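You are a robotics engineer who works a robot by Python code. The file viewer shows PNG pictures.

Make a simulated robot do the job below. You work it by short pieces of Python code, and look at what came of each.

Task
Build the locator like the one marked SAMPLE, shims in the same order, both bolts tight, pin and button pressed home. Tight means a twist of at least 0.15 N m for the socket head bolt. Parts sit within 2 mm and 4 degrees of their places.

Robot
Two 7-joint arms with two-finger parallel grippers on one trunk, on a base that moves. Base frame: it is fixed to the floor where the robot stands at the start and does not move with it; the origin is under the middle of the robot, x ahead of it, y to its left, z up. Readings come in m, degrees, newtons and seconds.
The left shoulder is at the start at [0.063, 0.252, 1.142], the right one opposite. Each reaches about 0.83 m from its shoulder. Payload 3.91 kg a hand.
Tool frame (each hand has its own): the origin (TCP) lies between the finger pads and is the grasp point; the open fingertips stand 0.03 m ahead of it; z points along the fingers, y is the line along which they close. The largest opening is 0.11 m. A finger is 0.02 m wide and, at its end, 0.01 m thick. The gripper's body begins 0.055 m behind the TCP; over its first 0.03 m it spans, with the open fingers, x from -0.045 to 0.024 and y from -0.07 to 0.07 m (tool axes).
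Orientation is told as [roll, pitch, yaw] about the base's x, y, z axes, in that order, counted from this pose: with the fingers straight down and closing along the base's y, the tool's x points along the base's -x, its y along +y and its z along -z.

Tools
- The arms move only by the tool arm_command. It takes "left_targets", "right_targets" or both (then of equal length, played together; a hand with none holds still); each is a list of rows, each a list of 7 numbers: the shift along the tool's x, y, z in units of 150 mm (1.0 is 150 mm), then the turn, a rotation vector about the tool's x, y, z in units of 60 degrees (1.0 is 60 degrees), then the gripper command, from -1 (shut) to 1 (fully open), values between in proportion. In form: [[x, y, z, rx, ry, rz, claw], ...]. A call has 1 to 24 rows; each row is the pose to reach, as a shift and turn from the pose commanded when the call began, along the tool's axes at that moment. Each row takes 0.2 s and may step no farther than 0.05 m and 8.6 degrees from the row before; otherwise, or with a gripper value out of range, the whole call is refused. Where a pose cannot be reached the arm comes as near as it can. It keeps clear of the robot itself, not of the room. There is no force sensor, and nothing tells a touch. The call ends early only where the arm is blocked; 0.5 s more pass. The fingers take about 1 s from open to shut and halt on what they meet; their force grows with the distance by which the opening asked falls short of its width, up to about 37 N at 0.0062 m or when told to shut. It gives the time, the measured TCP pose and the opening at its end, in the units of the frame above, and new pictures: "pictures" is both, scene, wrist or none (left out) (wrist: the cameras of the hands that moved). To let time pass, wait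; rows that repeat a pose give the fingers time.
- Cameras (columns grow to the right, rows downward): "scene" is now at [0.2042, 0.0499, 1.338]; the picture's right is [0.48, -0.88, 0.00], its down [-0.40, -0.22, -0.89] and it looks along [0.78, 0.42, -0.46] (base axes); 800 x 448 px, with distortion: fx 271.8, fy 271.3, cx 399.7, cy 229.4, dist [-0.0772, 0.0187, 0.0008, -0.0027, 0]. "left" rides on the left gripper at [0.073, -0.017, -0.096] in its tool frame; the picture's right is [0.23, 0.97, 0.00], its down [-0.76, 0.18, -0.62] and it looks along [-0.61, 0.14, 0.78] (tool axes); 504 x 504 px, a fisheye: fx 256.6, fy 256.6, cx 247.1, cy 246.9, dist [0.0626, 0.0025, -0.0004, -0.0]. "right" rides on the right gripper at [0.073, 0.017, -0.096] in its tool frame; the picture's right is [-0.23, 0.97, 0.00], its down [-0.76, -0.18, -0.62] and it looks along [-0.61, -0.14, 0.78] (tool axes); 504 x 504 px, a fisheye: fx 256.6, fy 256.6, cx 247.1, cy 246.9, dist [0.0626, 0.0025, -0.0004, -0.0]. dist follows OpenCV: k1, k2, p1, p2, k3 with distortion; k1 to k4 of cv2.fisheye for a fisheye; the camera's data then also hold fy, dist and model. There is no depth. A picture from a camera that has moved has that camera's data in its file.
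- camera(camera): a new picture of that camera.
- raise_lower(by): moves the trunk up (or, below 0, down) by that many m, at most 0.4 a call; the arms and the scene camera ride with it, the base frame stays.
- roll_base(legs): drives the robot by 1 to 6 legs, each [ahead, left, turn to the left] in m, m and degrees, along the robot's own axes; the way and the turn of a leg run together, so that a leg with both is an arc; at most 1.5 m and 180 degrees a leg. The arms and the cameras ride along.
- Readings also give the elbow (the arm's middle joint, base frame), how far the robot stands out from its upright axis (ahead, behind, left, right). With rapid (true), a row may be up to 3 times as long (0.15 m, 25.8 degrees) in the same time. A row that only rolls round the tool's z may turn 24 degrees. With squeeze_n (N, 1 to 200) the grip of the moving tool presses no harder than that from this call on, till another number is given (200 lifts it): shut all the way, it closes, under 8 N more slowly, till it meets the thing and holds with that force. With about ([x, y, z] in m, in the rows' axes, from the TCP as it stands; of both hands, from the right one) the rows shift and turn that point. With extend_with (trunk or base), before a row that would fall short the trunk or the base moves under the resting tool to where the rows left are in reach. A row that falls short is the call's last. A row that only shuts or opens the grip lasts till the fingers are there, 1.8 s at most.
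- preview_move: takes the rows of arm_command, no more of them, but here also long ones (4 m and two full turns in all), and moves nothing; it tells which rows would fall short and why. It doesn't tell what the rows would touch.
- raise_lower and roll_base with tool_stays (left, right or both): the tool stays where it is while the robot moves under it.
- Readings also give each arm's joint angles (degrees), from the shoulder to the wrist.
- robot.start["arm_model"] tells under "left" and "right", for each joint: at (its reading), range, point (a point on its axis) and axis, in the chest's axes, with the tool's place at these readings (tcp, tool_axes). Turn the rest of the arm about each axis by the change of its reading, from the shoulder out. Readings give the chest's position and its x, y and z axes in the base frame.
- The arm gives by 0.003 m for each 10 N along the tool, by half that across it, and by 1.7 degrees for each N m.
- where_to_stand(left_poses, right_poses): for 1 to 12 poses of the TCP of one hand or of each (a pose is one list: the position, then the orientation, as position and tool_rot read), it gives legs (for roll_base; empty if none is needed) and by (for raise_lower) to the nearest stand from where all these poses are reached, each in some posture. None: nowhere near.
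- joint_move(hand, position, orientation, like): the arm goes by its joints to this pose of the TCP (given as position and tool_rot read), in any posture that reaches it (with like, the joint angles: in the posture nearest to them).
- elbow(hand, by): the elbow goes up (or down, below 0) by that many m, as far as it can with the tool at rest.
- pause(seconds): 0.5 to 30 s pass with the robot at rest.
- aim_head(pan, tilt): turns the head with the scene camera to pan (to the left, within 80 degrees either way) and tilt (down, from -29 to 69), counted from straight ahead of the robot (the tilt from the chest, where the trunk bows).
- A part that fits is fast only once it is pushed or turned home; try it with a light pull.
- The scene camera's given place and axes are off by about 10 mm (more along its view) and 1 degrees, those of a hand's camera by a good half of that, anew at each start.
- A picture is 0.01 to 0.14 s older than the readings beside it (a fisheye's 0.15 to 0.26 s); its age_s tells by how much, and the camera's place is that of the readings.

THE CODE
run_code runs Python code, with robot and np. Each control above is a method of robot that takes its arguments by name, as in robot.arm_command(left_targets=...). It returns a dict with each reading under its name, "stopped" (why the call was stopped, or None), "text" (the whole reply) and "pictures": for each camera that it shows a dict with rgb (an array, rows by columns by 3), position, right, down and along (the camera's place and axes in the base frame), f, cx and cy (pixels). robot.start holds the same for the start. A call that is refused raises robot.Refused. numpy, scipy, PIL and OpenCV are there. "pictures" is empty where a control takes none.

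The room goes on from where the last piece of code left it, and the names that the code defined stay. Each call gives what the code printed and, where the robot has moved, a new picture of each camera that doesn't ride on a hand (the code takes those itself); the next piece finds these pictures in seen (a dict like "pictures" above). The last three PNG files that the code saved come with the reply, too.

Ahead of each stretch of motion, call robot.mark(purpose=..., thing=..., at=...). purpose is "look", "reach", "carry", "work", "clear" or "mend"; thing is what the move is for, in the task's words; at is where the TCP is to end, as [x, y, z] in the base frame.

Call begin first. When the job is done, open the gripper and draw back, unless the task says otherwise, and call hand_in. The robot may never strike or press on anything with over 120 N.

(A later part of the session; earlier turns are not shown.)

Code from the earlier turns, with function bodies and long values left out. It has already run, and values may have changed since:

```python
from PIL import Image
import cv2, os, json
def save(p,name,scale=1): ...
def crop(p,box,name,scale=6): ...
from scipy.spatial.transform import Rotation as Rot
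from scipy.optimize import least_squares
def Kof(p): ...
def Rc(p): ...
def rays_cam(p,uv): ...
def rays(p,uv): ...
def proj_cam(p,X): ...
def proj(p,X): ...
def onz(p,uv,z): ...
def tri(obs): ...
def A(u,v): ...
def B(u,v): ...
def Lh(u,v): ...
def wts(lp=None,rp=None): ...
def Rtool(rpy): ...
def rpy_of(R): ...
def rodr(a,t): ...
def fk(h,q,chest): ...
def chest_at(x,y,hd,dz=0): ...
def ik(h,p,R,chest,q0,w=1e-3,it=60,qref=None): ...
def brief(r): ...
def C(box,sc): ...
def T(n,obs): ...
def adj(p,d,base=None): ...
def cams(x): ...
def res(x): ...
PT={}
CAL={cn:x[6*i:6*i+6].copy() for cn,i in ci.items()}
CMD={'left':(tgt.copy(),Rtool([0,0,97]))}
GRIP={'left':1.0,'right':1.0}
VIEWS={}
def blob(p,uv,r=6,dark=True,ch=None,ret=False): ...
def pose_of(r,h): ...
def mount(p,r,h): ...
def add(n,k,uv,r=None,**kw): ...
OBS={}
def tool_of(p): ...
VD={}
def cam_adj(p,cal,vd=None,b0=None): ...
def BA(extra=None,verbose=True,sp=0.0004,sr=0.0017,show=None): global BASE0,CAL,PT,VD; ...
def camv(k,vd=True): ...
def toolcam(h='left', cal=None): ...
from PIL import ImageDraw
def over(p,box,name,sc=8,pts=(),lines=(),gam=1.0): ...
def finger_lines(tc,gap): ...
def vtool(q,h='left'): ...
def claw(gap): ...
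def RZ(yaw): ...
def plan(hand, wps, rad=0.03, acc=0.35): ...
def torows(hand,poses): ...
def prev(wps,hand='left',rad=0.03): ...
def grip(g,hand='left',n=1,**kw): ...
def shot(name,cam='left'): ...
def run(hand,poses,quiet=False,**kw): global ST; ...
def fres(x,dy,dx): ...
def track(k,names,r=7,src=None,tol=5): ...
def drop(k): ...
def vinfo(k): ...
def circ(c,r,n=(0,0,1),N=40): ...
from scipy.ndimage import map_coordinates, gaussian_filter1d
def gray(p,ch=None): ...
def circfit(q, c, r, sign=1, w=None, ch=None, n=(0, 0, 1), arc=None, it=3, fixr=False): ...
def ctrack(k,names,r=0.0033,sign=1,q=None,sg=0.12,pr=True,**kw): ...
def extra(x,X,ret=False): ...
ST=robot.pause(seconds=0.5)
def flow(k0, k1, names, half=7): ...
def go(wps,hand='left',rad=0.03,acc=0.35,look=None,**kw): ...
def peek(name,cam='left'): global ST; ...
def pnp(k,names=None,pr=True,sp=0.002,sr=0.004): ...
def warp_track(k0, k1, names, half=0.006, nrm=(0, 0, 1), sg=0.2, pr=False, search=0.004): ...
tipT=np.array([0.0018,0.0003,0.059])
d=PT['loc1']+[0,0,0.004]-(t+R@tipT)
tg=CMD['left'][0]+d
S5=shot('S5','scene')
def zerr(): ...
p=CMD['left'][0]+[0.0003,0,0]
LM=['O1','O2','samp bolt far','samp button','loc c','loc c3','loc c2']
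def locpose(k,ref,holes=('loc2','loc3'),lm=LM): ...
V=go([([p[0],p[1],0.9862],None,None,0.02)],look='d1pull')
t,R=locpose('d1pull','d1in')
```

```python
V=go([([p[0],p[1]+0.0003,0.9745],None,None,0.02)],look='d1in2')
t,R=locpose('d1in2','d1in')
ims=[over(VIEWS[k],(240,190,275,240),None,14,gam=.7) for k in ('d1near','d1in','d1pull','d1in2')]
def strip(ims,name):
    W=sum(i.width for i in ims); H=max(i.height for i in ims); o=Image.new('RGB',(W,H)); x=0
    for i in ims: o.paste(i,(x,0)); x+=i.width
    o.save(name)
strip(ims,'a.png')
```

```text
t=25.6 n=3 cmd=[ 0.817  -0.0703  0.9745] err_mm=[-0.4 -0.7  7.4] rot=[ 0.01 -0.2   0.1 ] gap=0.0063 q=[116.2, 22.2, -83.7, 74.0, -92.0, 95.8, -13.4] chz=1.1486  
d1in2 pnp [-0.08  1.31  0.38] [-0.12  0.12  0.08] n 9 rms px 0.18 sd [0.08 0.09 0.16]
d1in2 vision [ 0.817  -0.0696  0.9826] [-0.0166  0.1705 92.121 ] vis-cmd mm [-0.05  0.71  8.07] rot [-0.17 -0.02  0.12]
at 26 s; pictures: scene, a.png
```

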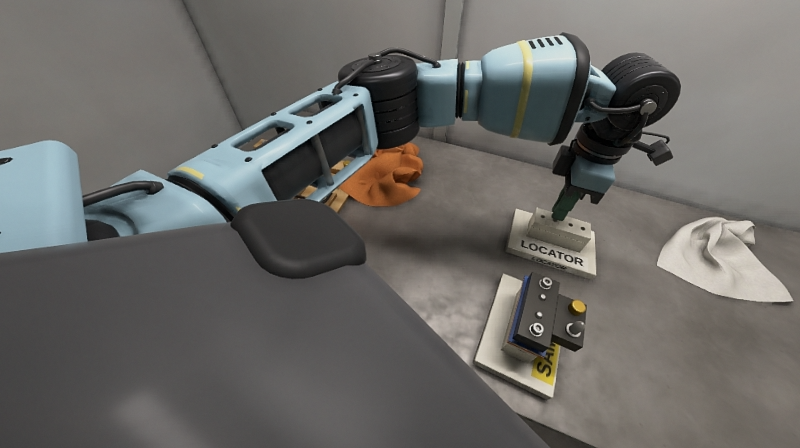

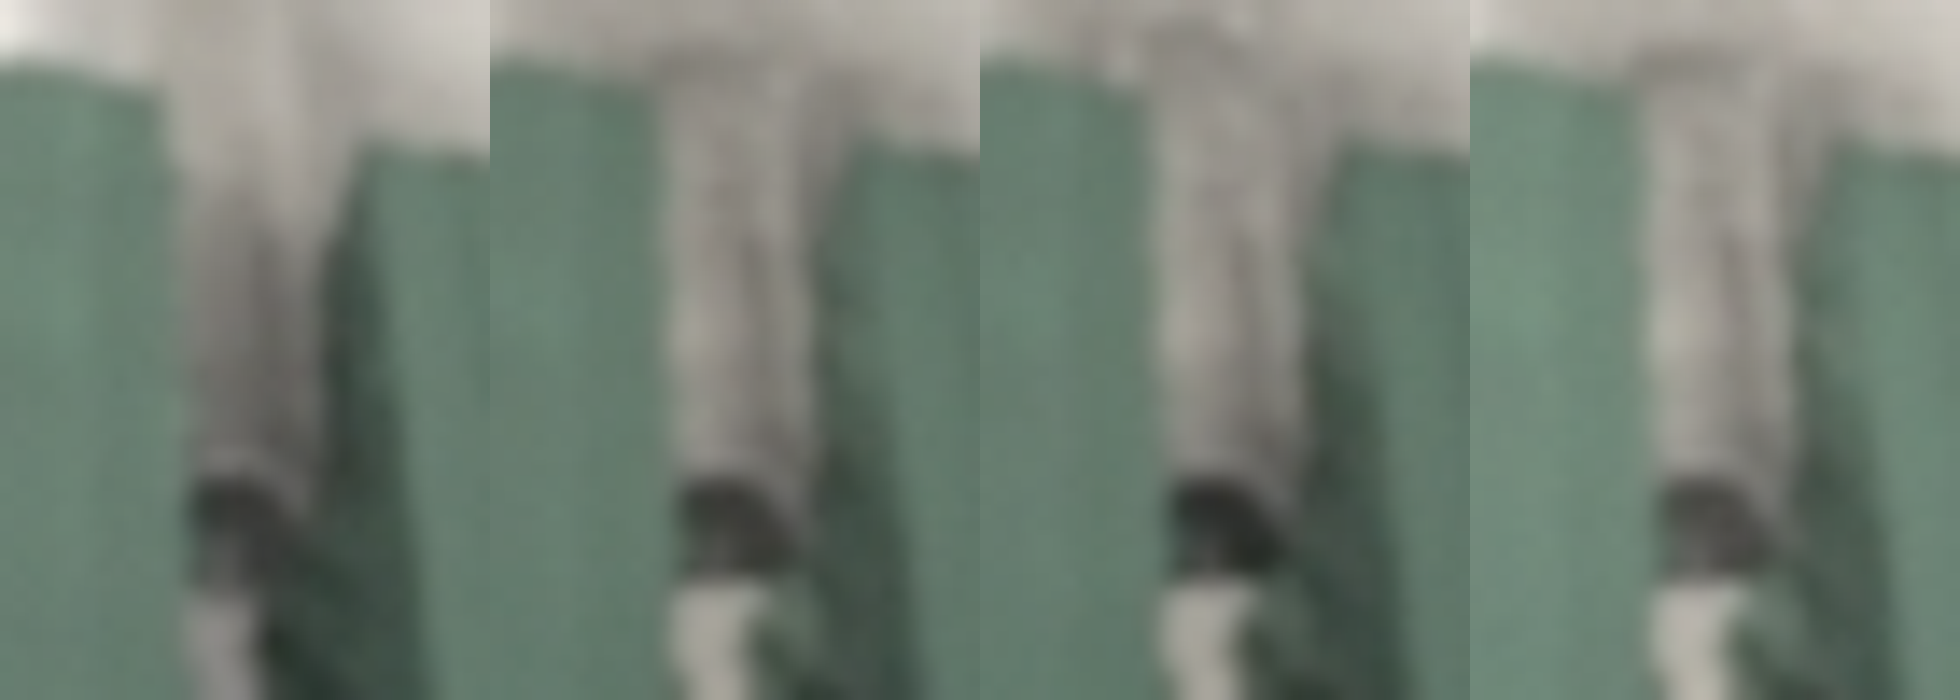

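```python
def release(z,gap=0.03,dxy=(0,0)):
    p=CMD['left'][0].copy(); p[2]=z; p[:2]+=dxy; R=CMD['left'][1]
    return [(p,R,GRIP['left']),(p,R,claw(gap))]
def chain(pre,wps,rad=0.03,acc=0.35,hand='left'):
    # rows 'pre', then a planned path from their end
    c0,g0=CMD[hand],GRIP[hand]; CMD[hand]=(pre[-1][0],pre[-1][1]); GRIP[hand]=pre[-1][2]
    try: ps=plan(hand,wps,rad,acc)
    finally: CMD[hand]=c0; GRIP[hand]=g0
    return pre+ps
p=CMD['left'][0]
robot.mark(purpose='clear',thing='first dowel',at=[p[0],p[1],1.02])
run('left',release(0.9835))
d2=np.array([0.8057,0.5203,0.9465])
robot.mark(purpose='reach',thing='second dowel',at=list(d2))
w=[([p[0],p[1],1.035],None,None,0.12),([d2[0],d2[1],1.02],RZ(97),None,0.23),(d2+[0,0,0.03],None,None,0.12),(d2,None,None,0.06)]
prev(w,rad=[0.025,0.035,0])
V=go(w,rad=[0.025,0.035,0],look='d2g')
q=camv('d2g'); over(V,(200,20,400,300),'a.png',5,pts=proj(q,[PT[n] for n in PT]))
```

```text
t=26.9 n=2 cmd=[ 0.817  -0.0703  0.9835] err_mm=[-0.6  0.   0.9] rot=[-0.09 -0.2   0.2 ] gap=0.0305 q=[116.4, 22.3, -83.6, 74.3, -91.9, 96.0, -13.3] chz=1.1477  
21 rows
every row is in reach
t=31.5 n=21 cmd=[0.8057 0.5203 0.9465] err_mm=[-0.4  1.3 -1.5] rot=[ 0.11 -0.09 -0.2 ] gap=0.0305 q=[105.7, 96.0, -80.3, 86.1, -89.0, 88.6, -70.3] chz=1.1455
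at 32 s; pictures: scene, a.png
```

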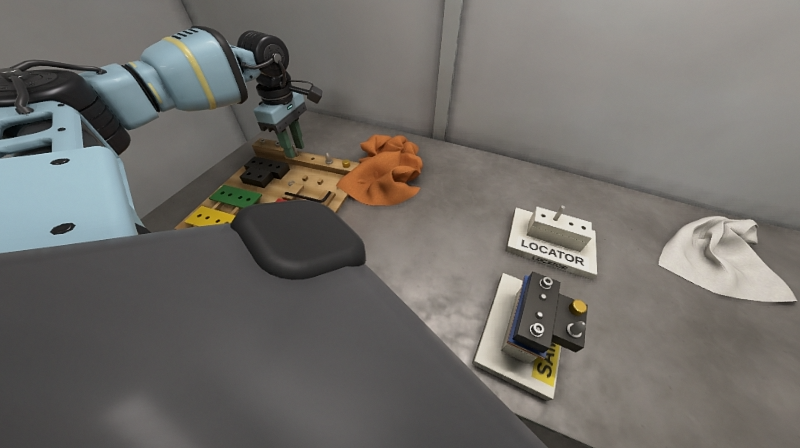

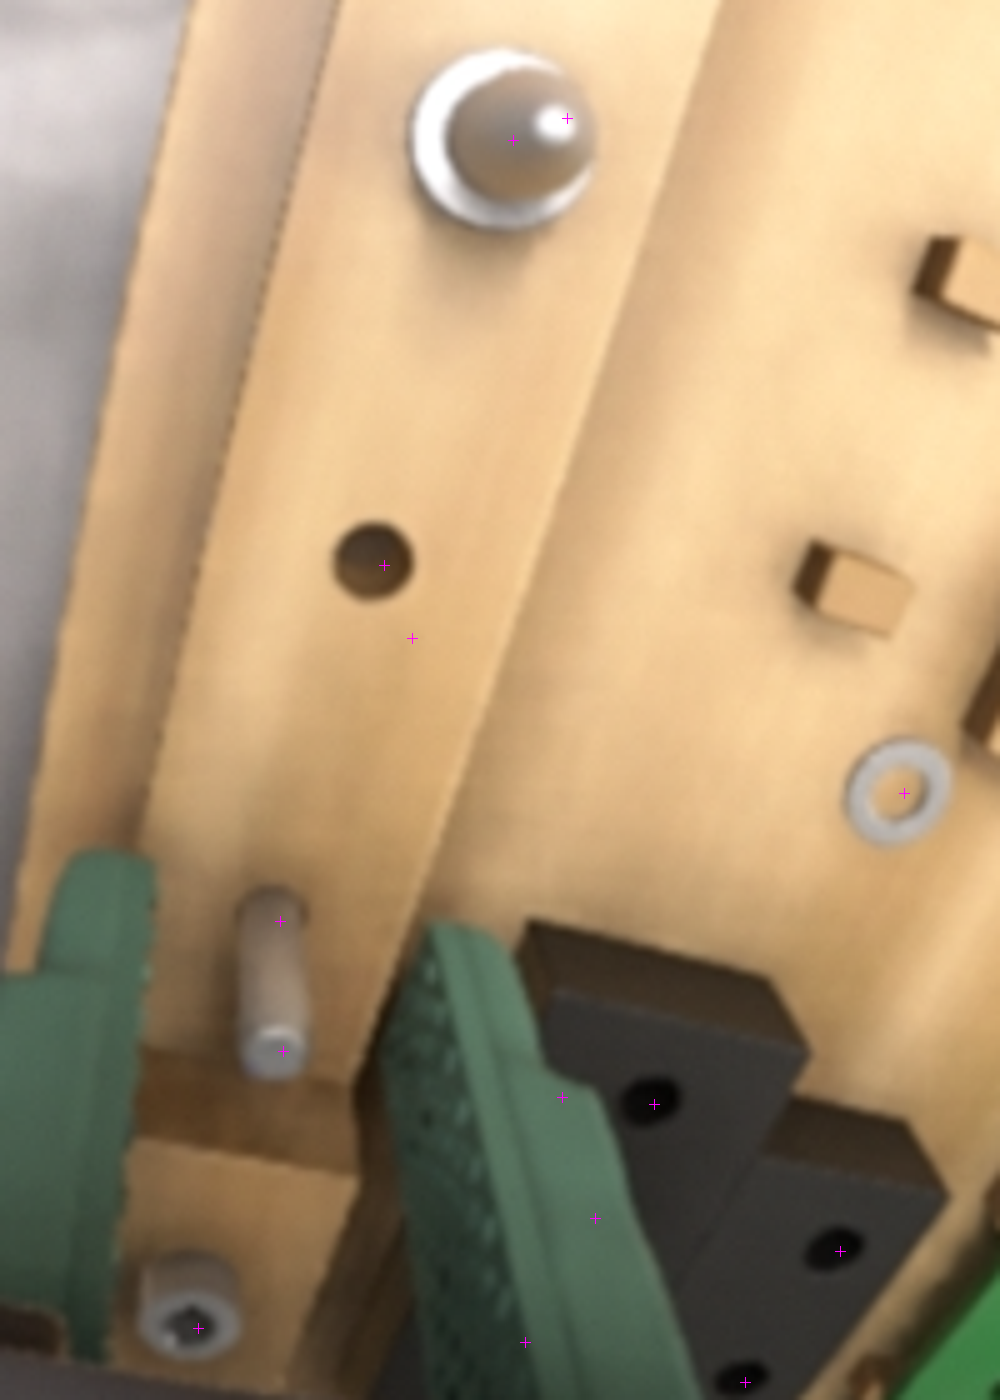

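```python
for n in ['red h-y','red h+y','blue h-y','blue h+y','yel h-y','green h-y','block h','loc h1','loc h4']: PT.pop(n,None)
fa=C((200,20),5)
ctrack('d2g',['blk0','blk4','red2','red3','green0','green1','yel0','yel1'],r=0.004,ch='max',sg=0.2)
ctrack('d2g',['dowel1 base'],r=0.004,sg=0.15)
for n,uv in [('pin base',fa(504,139)),('pin tip',fa(556,122)),('dowel2 top',fa(274,1052)),('washer A',fa(899,792)),('bolt1',fa(190,1324))]: add(n,'d2g',uv)
for k in ('d1near',): pass
BA(extra,sp=0.0008,sr=0.002,show=['dowel','loc0','loc1','loc2','loc3','pin','bolt','samp dowel','wash','blk'],verbose=True)
t,R=vinfo('d2g'); print('top in tool',R.T@(PT['dowel2 top']-t),R.T@(PT['dowel2 base']-t))
for k in ('d1g3','d1near','d1in','d1pull','d1in2'): vinfo(k)
```

```text
d2g blk0 shift mm [ 0.94 -0.24  0.  ] dia 8.45 res 0.12
d2g blk4 shift mm [1.32 0.12 0.  ] dia 9.55 res 0.11
d2g red2 shift mm [0.85 0.36 0.  ] dia 8.16 res 0.08
d2g red3 shift mm [0.84 0.39 0.  ] dia 8.75 res 0.06
d2g green0 shift mm [1.08 0.17 0.  ] dia 8.76 res 0.09
d2g green1 shift mm [1.11 0.   0.  ] dia 7.59 res 0.09
d2g yel0 shift mm [1.2  0.29 0.  ] dia 8.39 res 0.17
d2g yel1 shift mm [1.23 0.14 0.  ] dia 7.43 res 0.2
d2g dowel1 base shift mm [1.24 0.16 0.  ] dia 8.5 res 0.04
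rms 0.4739812582668325
scene [-6.81 -5.09  1.75] [-0.03 -0.34 -0.06] sd [1.2  1.05 0.98] [0.11 0.11 0.09]
left [-4.51  0.15 -6.42] [-0.4   0.07 -0.17] sd [0.3  0.3  0.66] [0.1  0.1  0.08]
right [ 6.93 -0.61  5.89] [-0.01  0.01  0.33] sd [2.62 2.39 2.41] [0.22 0.22 0.25]
base [-0.0004  0.001  -0.0013]
L [ 0.06 -0.15  0.13] [-0.02 -0.01 -0.01] rms 0.31 [('samp plate', array([-1.2, -0.2]))]
L1 [ 0.44 -0.29 -1.04] [-0.03 -0.03  0.01] rms 0.25 []
R [0.08 0.06 0.08] [ 0.02 -0.02 -0.  ] rms 0.34 []
R1 [ 0.11  0.09 -0.24] [-0.01  0.02 -0.02] rms 0.61 [('loc c', array([-0.1,  1.2])), ('samp plate', array([-1.4, -1. ])), ('knob', array([1.1, 1.5]))]
S [-0.14  0.09  0.32] [-0.06 -0.    0.02] rms 0.36 [('knob', array([0.1, 2.4]))]
S1 [ 0.08 -0.26 -0.06] [-0.01 -0.   -0.01] rms 0.2 [('loc c', array([-0.1, -1. ]))]
S2 [ 0.16 -0.07 -0.18] [0.03 0.01 0.  ] rms 0.62 [('loc c2', array([ 1.3, -0.3])), ('samp plate', array([ 0. , -2.4]))]
S4 [-0.27  0.25 -0.03] [ 0.04 -0.01 -0.02] rms 0.2 []
d1g3 [0.32 0.46 0.54] [-0.05  0.01  0.05] rms 0.09 []
d1hi [ 0.14  0.51 -0.3 ] [-0.01 -0.   -0.03] rms 0.12 []
d1in [ 0.04 -0.25  1.18] [ 0.08 -0.03  0.01] rms 0.11 []
d1in2 [-0.37  0.44 -0.07] [-0.05  0.07  0.04] rms 0.12 []
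d1loc2 [-1.05 -1.75 -0.26] [-0.01  0.03  0.  ] rms 0.11 []
d1near [-0.19  0.16  0.66] [ 0.01 -0.03  0.  ] rms 0.1 []
d1pull [ 1.06  0.32 -0.73] [-0.04  0.03 -0.05] rms 0.08 []
d2g [-0.48 -0.12  0.08] [ 0.06 -0.03  0.02] rms 0.09 []
pin base [0.8171 0.4291 0.9077] [0.5 0.5 1. ]
pin tip [0.8172 0.429  0.9308] [0.5 0.5 1. ]
dowel1 top [0.812  0.4745 0.9345] [0.5 0.7 1. ]
dowel1 base [0.8122 0.4745 0.9067] [0.5 0.6 1.1]
dowel2 top [0.8064 0.5206 0.9341] [0.5 0.8 1. ]
dowel2 base [0.8063 0.5198 0.907 ] [0.6 0.9 1.3]
bolt1 [0.8007 0.5657 0.933 ] [0.6 1.  1.1]
bolt2 [0.7953 0.6109 0.9332] [0.7 1.3 1.3]
washer A [0.7294 0.477  0.8902] [0.6 0.6 1. ]
washer B [0.5816 0.4705 0.8894] [0.6 0.7 1. ]
samp dowel far [ 0.6267 -0.0607  0.9706] [0.6 0.6 0.8]
blk0 [0.7478 0.5269 0.9088] [0.5 0.6 0.9]
blk1 [0.745  0.5486 0.9089] [0.5 0.7 0.9]
blk2 [0.7417 0.5764 0.9088] [0.6 0.8 1. ]
blk3 [0.7387 0.598  0.909 ] [0.6 0.8 1. ]
blk5 [0.6988 0.5734 0.9087] [0.6 0.7 1. ]
blk4 [0.7027 0.5414 0.9088] [0.6 0.7 0.9]
loc0 [ 0.816  -0.0506  0.9389] [0.4 0.5 0.8]
loc1 [ 0.8167 -0.0725  0.9389] [0.4 0.5 0.8]
loc2 [ 0.8176 -0.1005  0.9389] [0.4 0.5 0.8]
loc3 [ 0.8183 -0.1225  0.9389] [0.4 0.5 0.8]
d2g vision [0.8059 0.5204 0.9454] [-0.2181 -0.3006 96.7162] vis-cmd mm [ 0.17  0.12 -1.06] rot [ 0.32 -0.18 -0.28]
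top in tool [-0.0001 -0.0005  0.0114] [ 0.0009 -0.0002  0.0384]
d1g3 vision [0.8123 0.4762 0.9458] [ 0.2264 -0.1068 96.7973] vis-cmd mm [ 0.99  0.15 -0.7 ] rot [ 0.08  0.24 -0.2 ]
d1near vision [ 0.8164 -0.0711  1.0018] [ 0.0105 -0.2502 92.0465] vis-cmd mm [-0.3  -0.45 -1.78] rot [0.25 0.02 0.05]
d1in vision [ 0.8168 -0.0706  0.9824] [-0.0152  0.0676 92.0945] vis-cmd mm [-0.26  0.09  3.4 ] rot [-0.07 -0.02  0.09]
d1pull vision [ 0.817  -0.0706  0.9849] [ 0.144  -0.0223 92.0029] vis-cmd mm [-0.07  0.01 -1.32] rot [0.02 0.14 0.  ]
d1in2 vision [ 0.8167 -0.0705  0.9821] [-0.0781  0.108  92.0822] vis-cmd mm [-0.35 -0.16  7.62] rot [-0.11 -0.08  0.08]
at 32 s; pictures: none, as the robot has not moved
```

```python
grip(-1)
assert ST['left_finger_gap']>0.004
BIAS_L=np.array([0.0,-0.0004,-0.0016])
tipT=np.array([0.0001,0.0003,0.0594])
tg=PT['loc2']+[0,0,0.005]-RZ(92)@tipT-BIAS_L
robot.mark(purpose='carry',thing='second dowel',at=list(tg-[0,0,0.021]))
p=CMD['left'][0]
w=[(p+[0,0,0.035],None,None,0.06),(p+[0,0,0.10],None,None,0.15),([tg[0],tg[1],1.06],RZ(92),None,0.23),(tg+[0,0,0.02],None,None,0.1),(tg,None,None,0.05)]
V=go(w,rad=[0,0.04,0.018,0],look='d2near')
t,R=locpose('d2near','d1near',holes=('loc3',)); print('tip-hole',t+R@tipT-PT['loc2'])
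S6=shot('S6','scene'); tc=toolcam()
over(V,(230,160,285,250),'a.png',14,lines=[proj(camv('d2near'),circ(PT['loc2'],0.004))]+[proj(tc,circ(tipT-[0,0,l],0.0035)) for l in (0,0.048)],gam=1.2)
over(S6,(540,195,590,235),'b.png',22)
```

```text
t=32.5 n=1 cmd=[0.8057 0.5203 0.9465] err_mm=[-0.5  1.3 -1.3] rot=[ 0.12 -0.19 -0.2 ] gap=0.0066 q=[105.7, 96.1, -80.3, 86.2, -89.0, 88.6, -70.3] chz=1.1455  
t=37.7 n=24 cmd=[ 0.8179 -0.1     1.0049] err_mm=[-0.7 -0.1  0.2] rot=[ 0.1 -0.1 -0.2] gap=0.0065 q=[120.0, 16.4, -84.0, 66.9, -90.0, 97.6, -14.9] chz=1.1443  
miss O1 0.57
d2near pnp [ 1.35 -0.47 -0.49] [-0.18  0.14  0.01] n 7 rms px 0.16 sd [0.12 0.15 0.21]
d2near vision [ 0.8185 -0.0999  1.004 ] [ 0.2359 -0.037  91.7335] vis-cmd mm [ 0.63  0.15 -0.87] rot [ 0.03  0.24 -0.27]
tip-hole [0.0004 0.0006 0.0057]
at 38 s; pictures: scene, a.png, b.png
```

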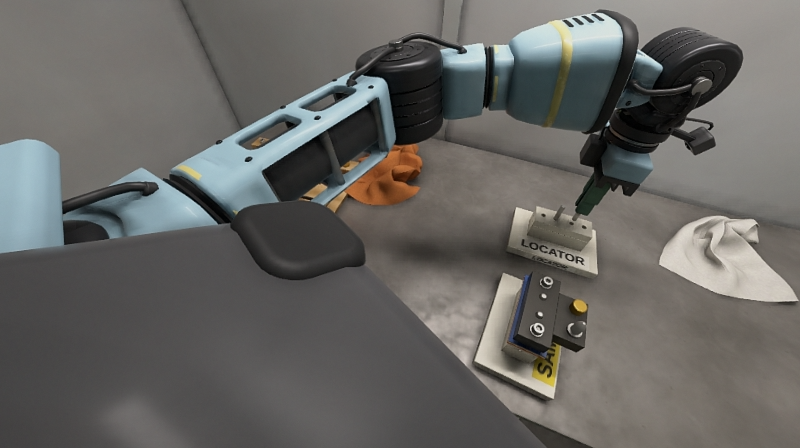

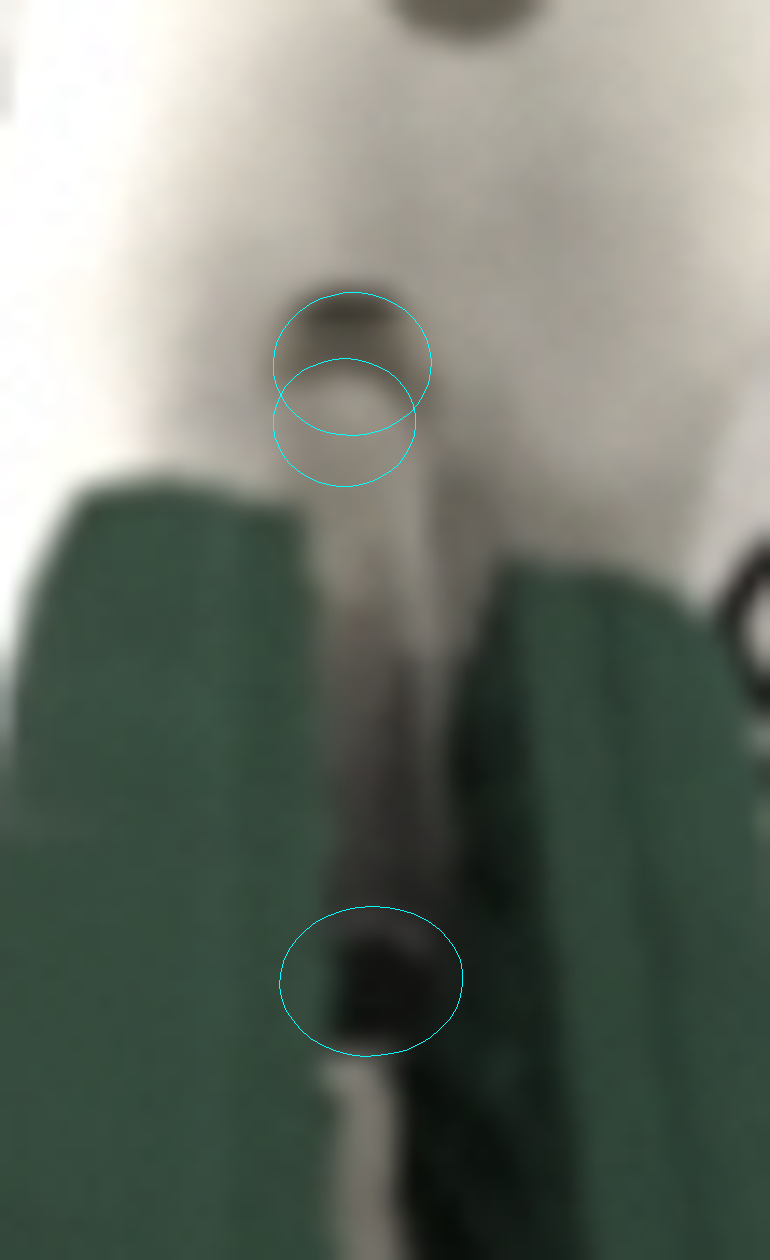

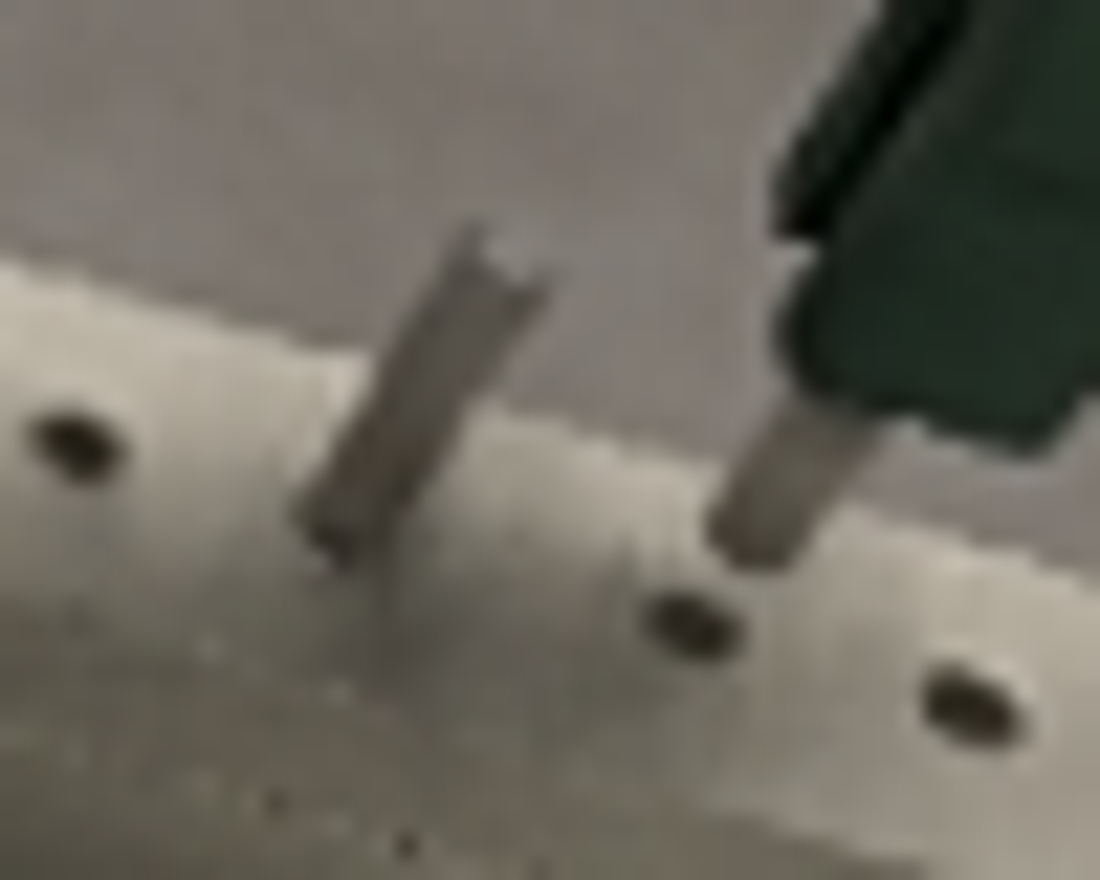

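```python
p=CMD['left'][0]+[-0.0003,-0.0007,0]
robot.mark(purpose='work',thing='second dowel',at=[p[0],p[1],0.9835])
go([(p-[0,0,0.003],None,None,0.02),(p-[0,0,0.012],None,None,0.02)],rad=0)
if zerr()<0.002:
    V=go([([p[0],p[1],0.978],None,None,0.02)],look='d2in')
    t,R=locpose('d2in','d2near',holes=('loc3',),lm=LM[1:])
    print('top z',t[2]-0.0114,'xy',t+R@[0.0001,0.0003,0.0114])
    save(V,'a.png',2)
    over(V,(400,240,470,310),'b.png',16)
```

```text
t=39.2 n=4 cmd=[ 0.8176 -0.1007  0.9929] err_mm=[0.  0.  3.3] rot=[ 0.2  -0.09 -0.2 ] gap=0.0065 q=[119.2, 16.4, -84.4, 67.0, -90.5, 96.8, -14.8] chz=1.1445
at 39 s; pictures: scene
```

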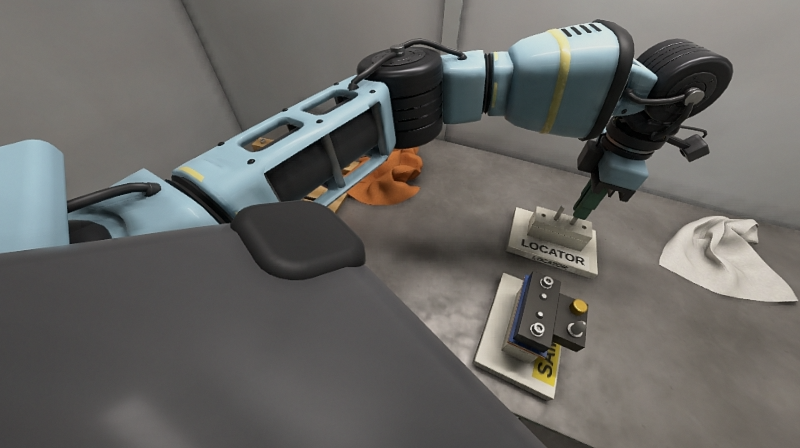

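```python
V=peek('d2st'); brief(ST)
t,R=locpose('d2st','d2near',holes=('loc3',),lm=LM[1:]); print('tip-hole',t+R@tipT-PT['loc2'])
S6=shot('S7','scene')
ims=[over(VIEWS[k],(235,170,280,245),None,14,lines=[proj(camv(k),circ(PT[h],0.004))],gam=1.0) for k,h in (('d1near','loc1'),('d2near','loc2'),('d2st','loc2'))]
strip(ims,'a.png')
over(S6,(540,195,590,235),'b.png',22)
```

```text
time 39.7 | stopped None | left_position [0.8176, -0.1007, 0.9961] | left_tool_rot [0.0, -0.2, 91.8] | left_finger_gap 0.0065 | left_joint angles [119.2, 16.4, -84.4, 66.9, -90.4, 96.8, -14.9] | right_position [0.374, -0.4078, 1.2158] | right_tool_rot [0.1, -0.1, -22.6] | robot x, y, heading [0.2235, 0.0406, -22.7] | chest position [0.2609, 0.0225, 1.1444] | 
d2st pnp [-0.31  0.57 -1.06] [-0.08  0.16 -0.02] n 7 rms px 0.18 sd [0.11 0.13 0.21]
d2st vision [ 0.818  -0.1004  0.9942] [ 0.2914 -0.1623 91.7723] vis-cmd mm [0.42 0.29 1.29] rot [ 0.15  0.3  -0.23]
tip-hole [-0.0002  0.0002 -0.0041]
at 40 s; pictures: scene, a.png, b.png
```

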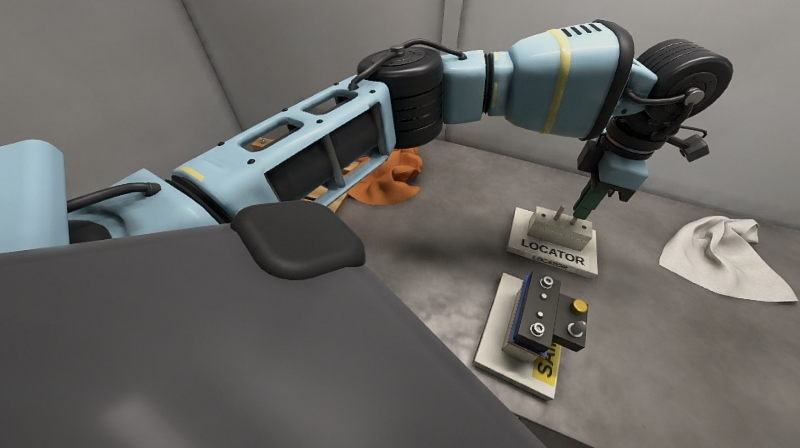

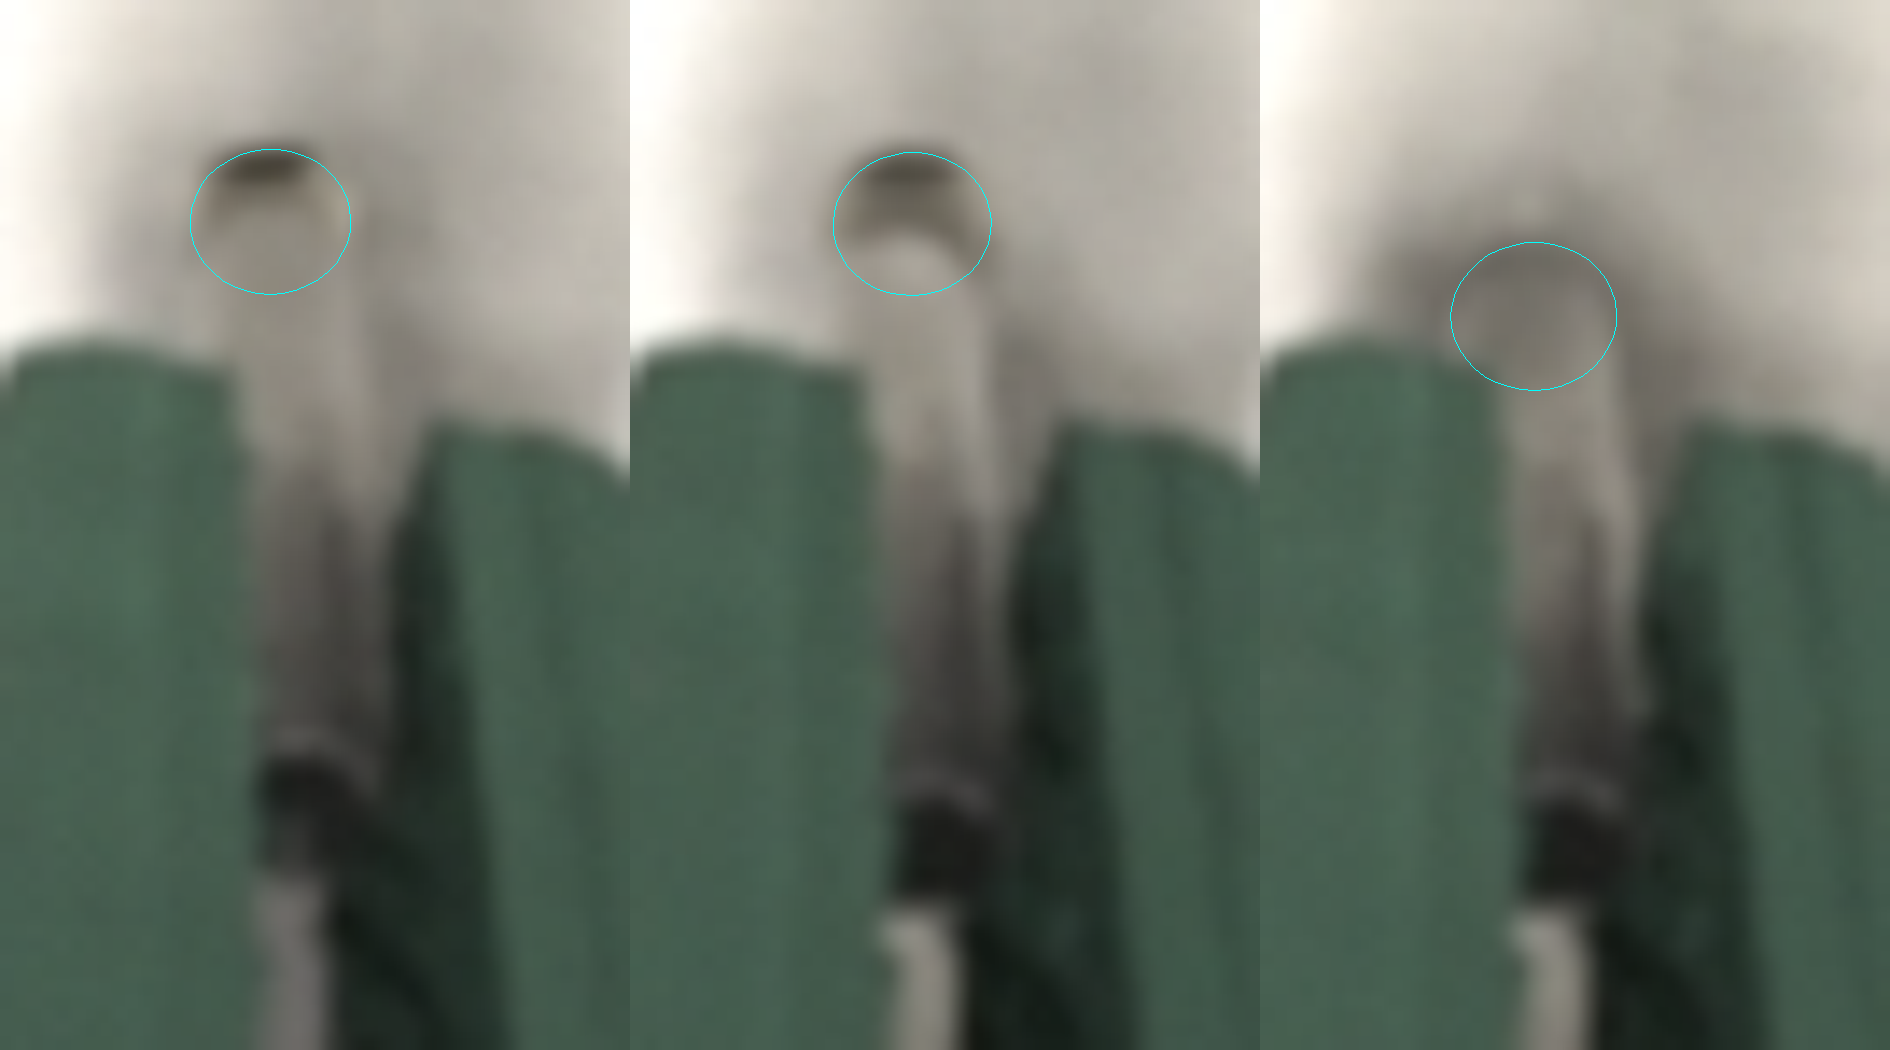

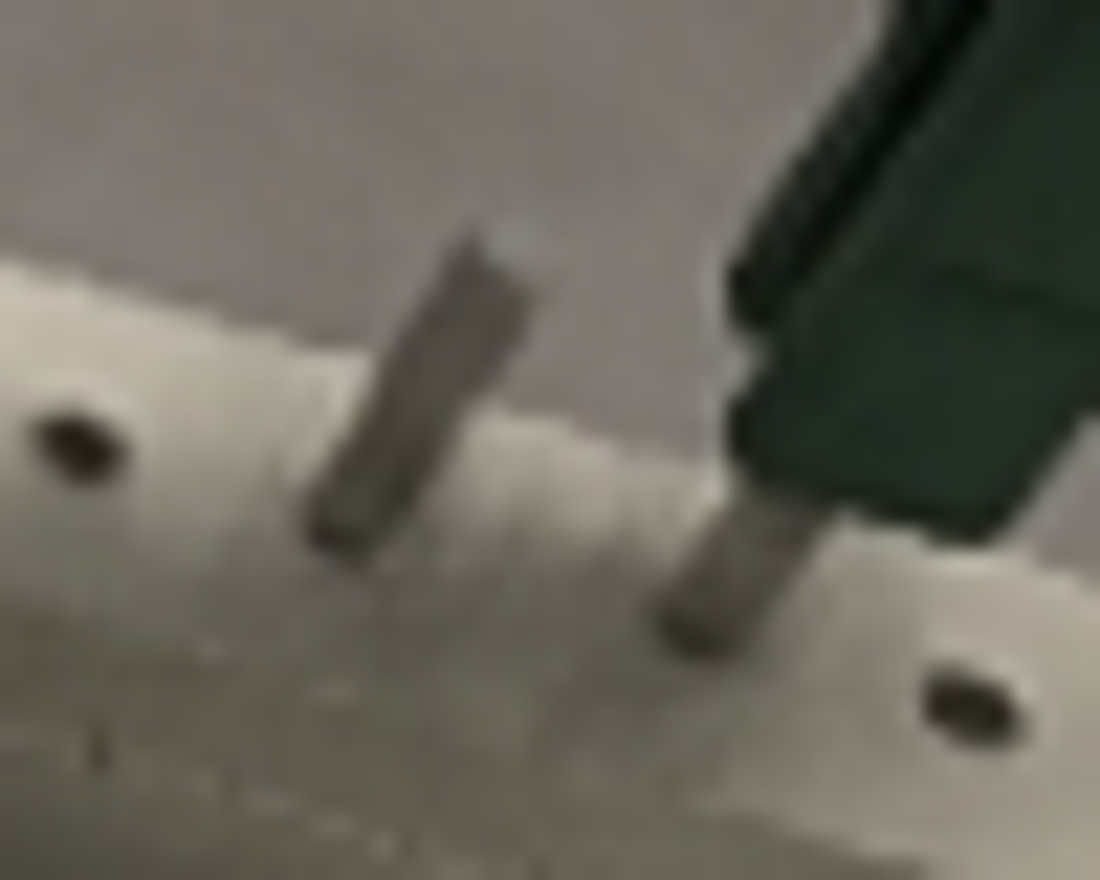

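```python
p=CMD['left'][0].copy()
ps=[(p+[0.0005,-0.0005,-0.0005],RZ(96),-1),(p+[0.0,-0.0008,-0.001],RZ(99),-1),(p+[-0.0005,-0.0003,-0.0015],RZ(95),-1),(p+[0,-0.0002,-0.002],RZ(92),-1)]
run('left',ps)
V=peek('d2st2')
t,R=locpose('d2st2','d2near',holes=('loc3',),lm=LM[1:]); print('tip-hole',t+R@tipT-PT['loc2'])
```

```text
t=40.9 n=4 cmd=[ 0.8176 -0.1009  0.9909] err_mm=[ 0.7 -0.5 -0.6] rot=[0.29 0.31 0.3 ] gap=0.0065 q=[118.7, 16.4, -84.4, 66.9, -90.6, 96.6, -14.5] chz=1.1444  
d2st2 pnp [ 0.03 -0.17 -0.78] [-0.26  0.09 -0.  ] n 7 rms px 0.13 sd [0.1  0.12 0.19]
d2st2 vision [ 0.8182 -0.1003  0.9897] [ 0.4823 -0.1591 92.2113] vis-cmd mm [ 0.59  0.6  -1.21] rot [0.14 0.49 0.21]
tip-hole [-0.0002  0.0002 -0.0086]
at 41 s; pictures: scene
```

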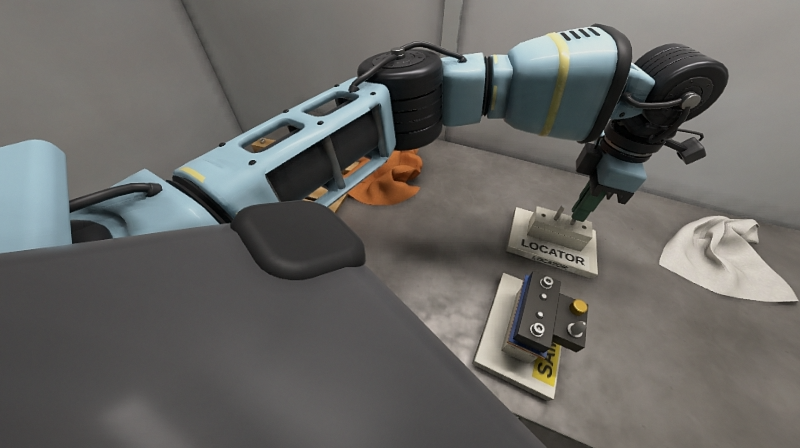

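```python
p=CMD['left'][0].copy()
V=go([([p[0],p[1],0.977],None,None,0.02)],look='d2in')
t,R=locpose('d2in','d2near',holes=('loc3',),lm=LM[1:])
print('top',t+R@[0.0001,0.0003,0.0114],PT['samp dowel far'])
save(V,'a.png',2)
over(V,(410,245,470,305),'b.png',18)
```

```text
t=42.4 n=4 cmd=[ 0.8176 -0.1009  0.977 ] err_mm=[-0.1  1.5  5.5] rot=[0.2  0.11 0.2 ] gap=0.0065 q=[118.0, 16.4, -84.7, 67.2, -91.2, 95.8, -14.4] chz=1.1446  
d2in pnp [-0.37 -0.11 -0.7 ] [-0.11  0.07 -0.  ] n 7 rms px 0.19 sd [0.09 0.12 0.2 ]
d2in vision [ 0.8178 -0.1005  0.9815] [ 0.2503 -0.172  92.1893] vis-cmd mm [0.28 0.45 4.51] rot [0.16 0.26 0.19]
top [ 0.8175 -0.1005  0.9701] [ 0.6267 -0.0607  0.9706]
at 43 s; pictures: scene, a.png, b.png
```

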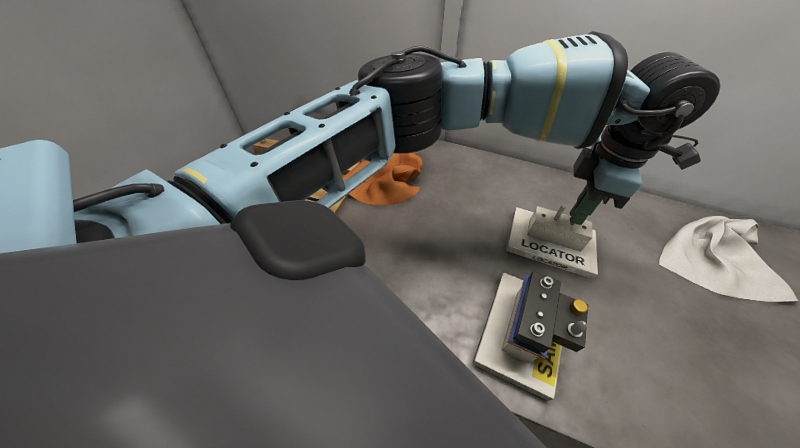

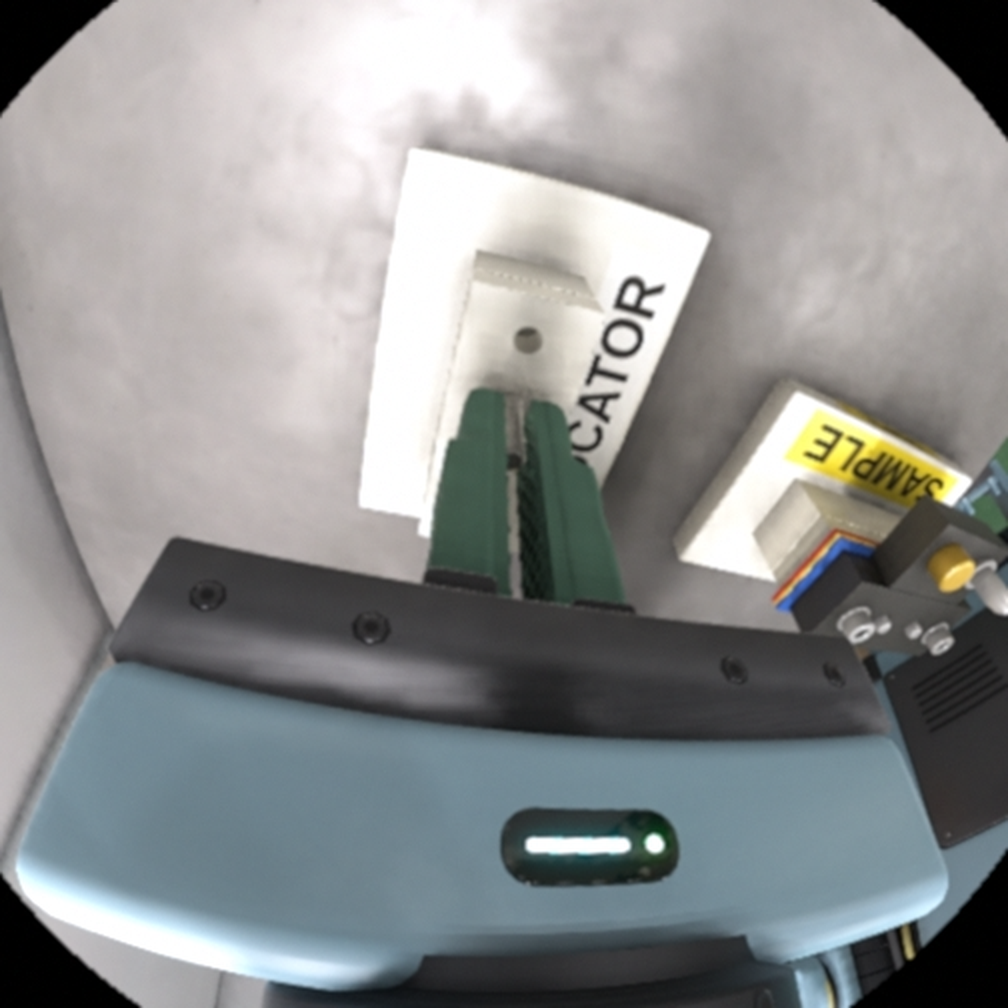

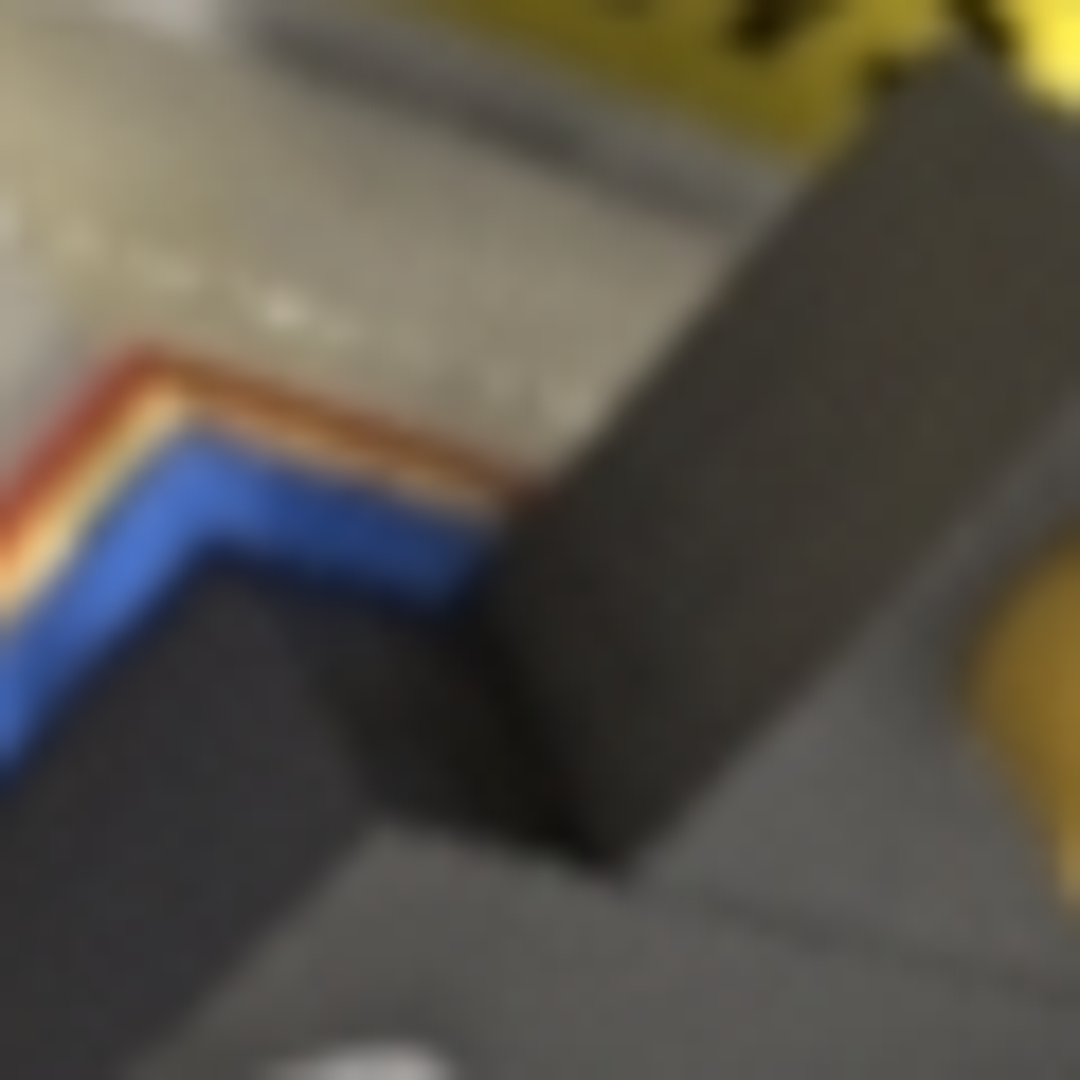

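```python
def rect(q,c,e1,e2,w,h,st=0.0002,order=3):
    a=np.arange(-w/2,w/2+st/2,st); b=np.arange(-h/2,h/2+st/2,st); AA,BB=np.meshgrid(a,b)
    uv=proj(q,np.array(c)+np.outer(AA.ravel(),e1)+np.outer(BB.ravel(),e2))
    out=np.stack([map_coordinates(q['rgb'][...,i].astype(np.float32),[uv[:,1],uv[:,0]],order=order,mode='constant') for i in range(3)],1)
    return np.clip(out.reshape(len(b),len(a),3),0,255)
def topview(k,c,w,h,yaw=0,st=0.0002,name=None,grid=0.01,gam=1):
    # up in the picture is +x (turned by yaw), left is +y
    q=camv(k) if isinstance(k,str) else k; Rz=Rot.from_euler('z',yaw,degrees=True).as_matrix()
    im=rect(q,c,-Rz[:,1],-Rz[:,0],w,h,st); im=Image.fromarray((255*(im/255)**gam).astype(np.uint8)); d=ImageDraw.Draw(im)
    if grid:
        for i in range(-int(w/2/grid),int(w/2/grid)+1):
            for j in range(-int(h/2/grid),int(h/2/grid)+1):
                x=(w/2+i*grid)/st; y=(h/2+j*grid)/st; s=6 if i==j==0 else 2
                d.line([x-s,y,x+s,y],fill=(255,0,255)); d.line([x,y-s,x,y+s],fill=(255,0,255))
    if name: im.save(name)
    return im
def hole_frame(pre,n=4):
    l=np.array([PT[f'{pre}{i}'] for i in range(n)]); d=l[-1]-l[0]; d*=np.sign(d[1]); return l.mean(0),np.degrees(np.arctan2(-d[0],d[1]))
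for s in ('red','blue','blk','loc'): print(s,hole_frame(s))
cr,yr=hole_frame('red')
topview('d1hi',cr+[0.01,0.03,0],0.26,0.24,yr,0.0002,'a.png')
sc_=(PT['samp bolt far']+PT['samp bolt near'])/2; ex=PT['samp bolt far']-PT['samp bolt near']; ex[2]=0; ex/=np.linalg.norm(ex); ey=np.cross([0,0,1],ex); print(sc_,ex)
rows=[]
for k in ('d2in','d1in2','d2near','d1near'):
    im=rect(camv(k),[*(sc_+ex*0.054)[:2],0.943],ey,np.array([0,0,-1.]),0.07,0.024,0.0001); rows.append(Image.fromarray(im.astype(np.uint8)))
o=Image.new('RGB',(rows[0].width,sum(r.height for r in rows)))
for i,r in enumerate(rows): o.paste(r,(0,i*r.height))
o.save('b.png')
```

```text
red (array([0.6526, 0.4025, 0.901 ]), np.float64(7.110997773193645))
blue (array([0.583 , 0.3939, 0.9005]), np.float64(7.017593175538664))
blk (array([0.7433, 0.5625, 0.9089]), np.float64(7.234139743133224))
loc (array([ 0.8171, -0.0865,  0.9389]), np.float64(1.8660815050622612))
[ 0.6127 -0.06    0.9764] [ 0.9993 -0.0361  0.    ]
at 43 s; pictures: a.png, b.png
```

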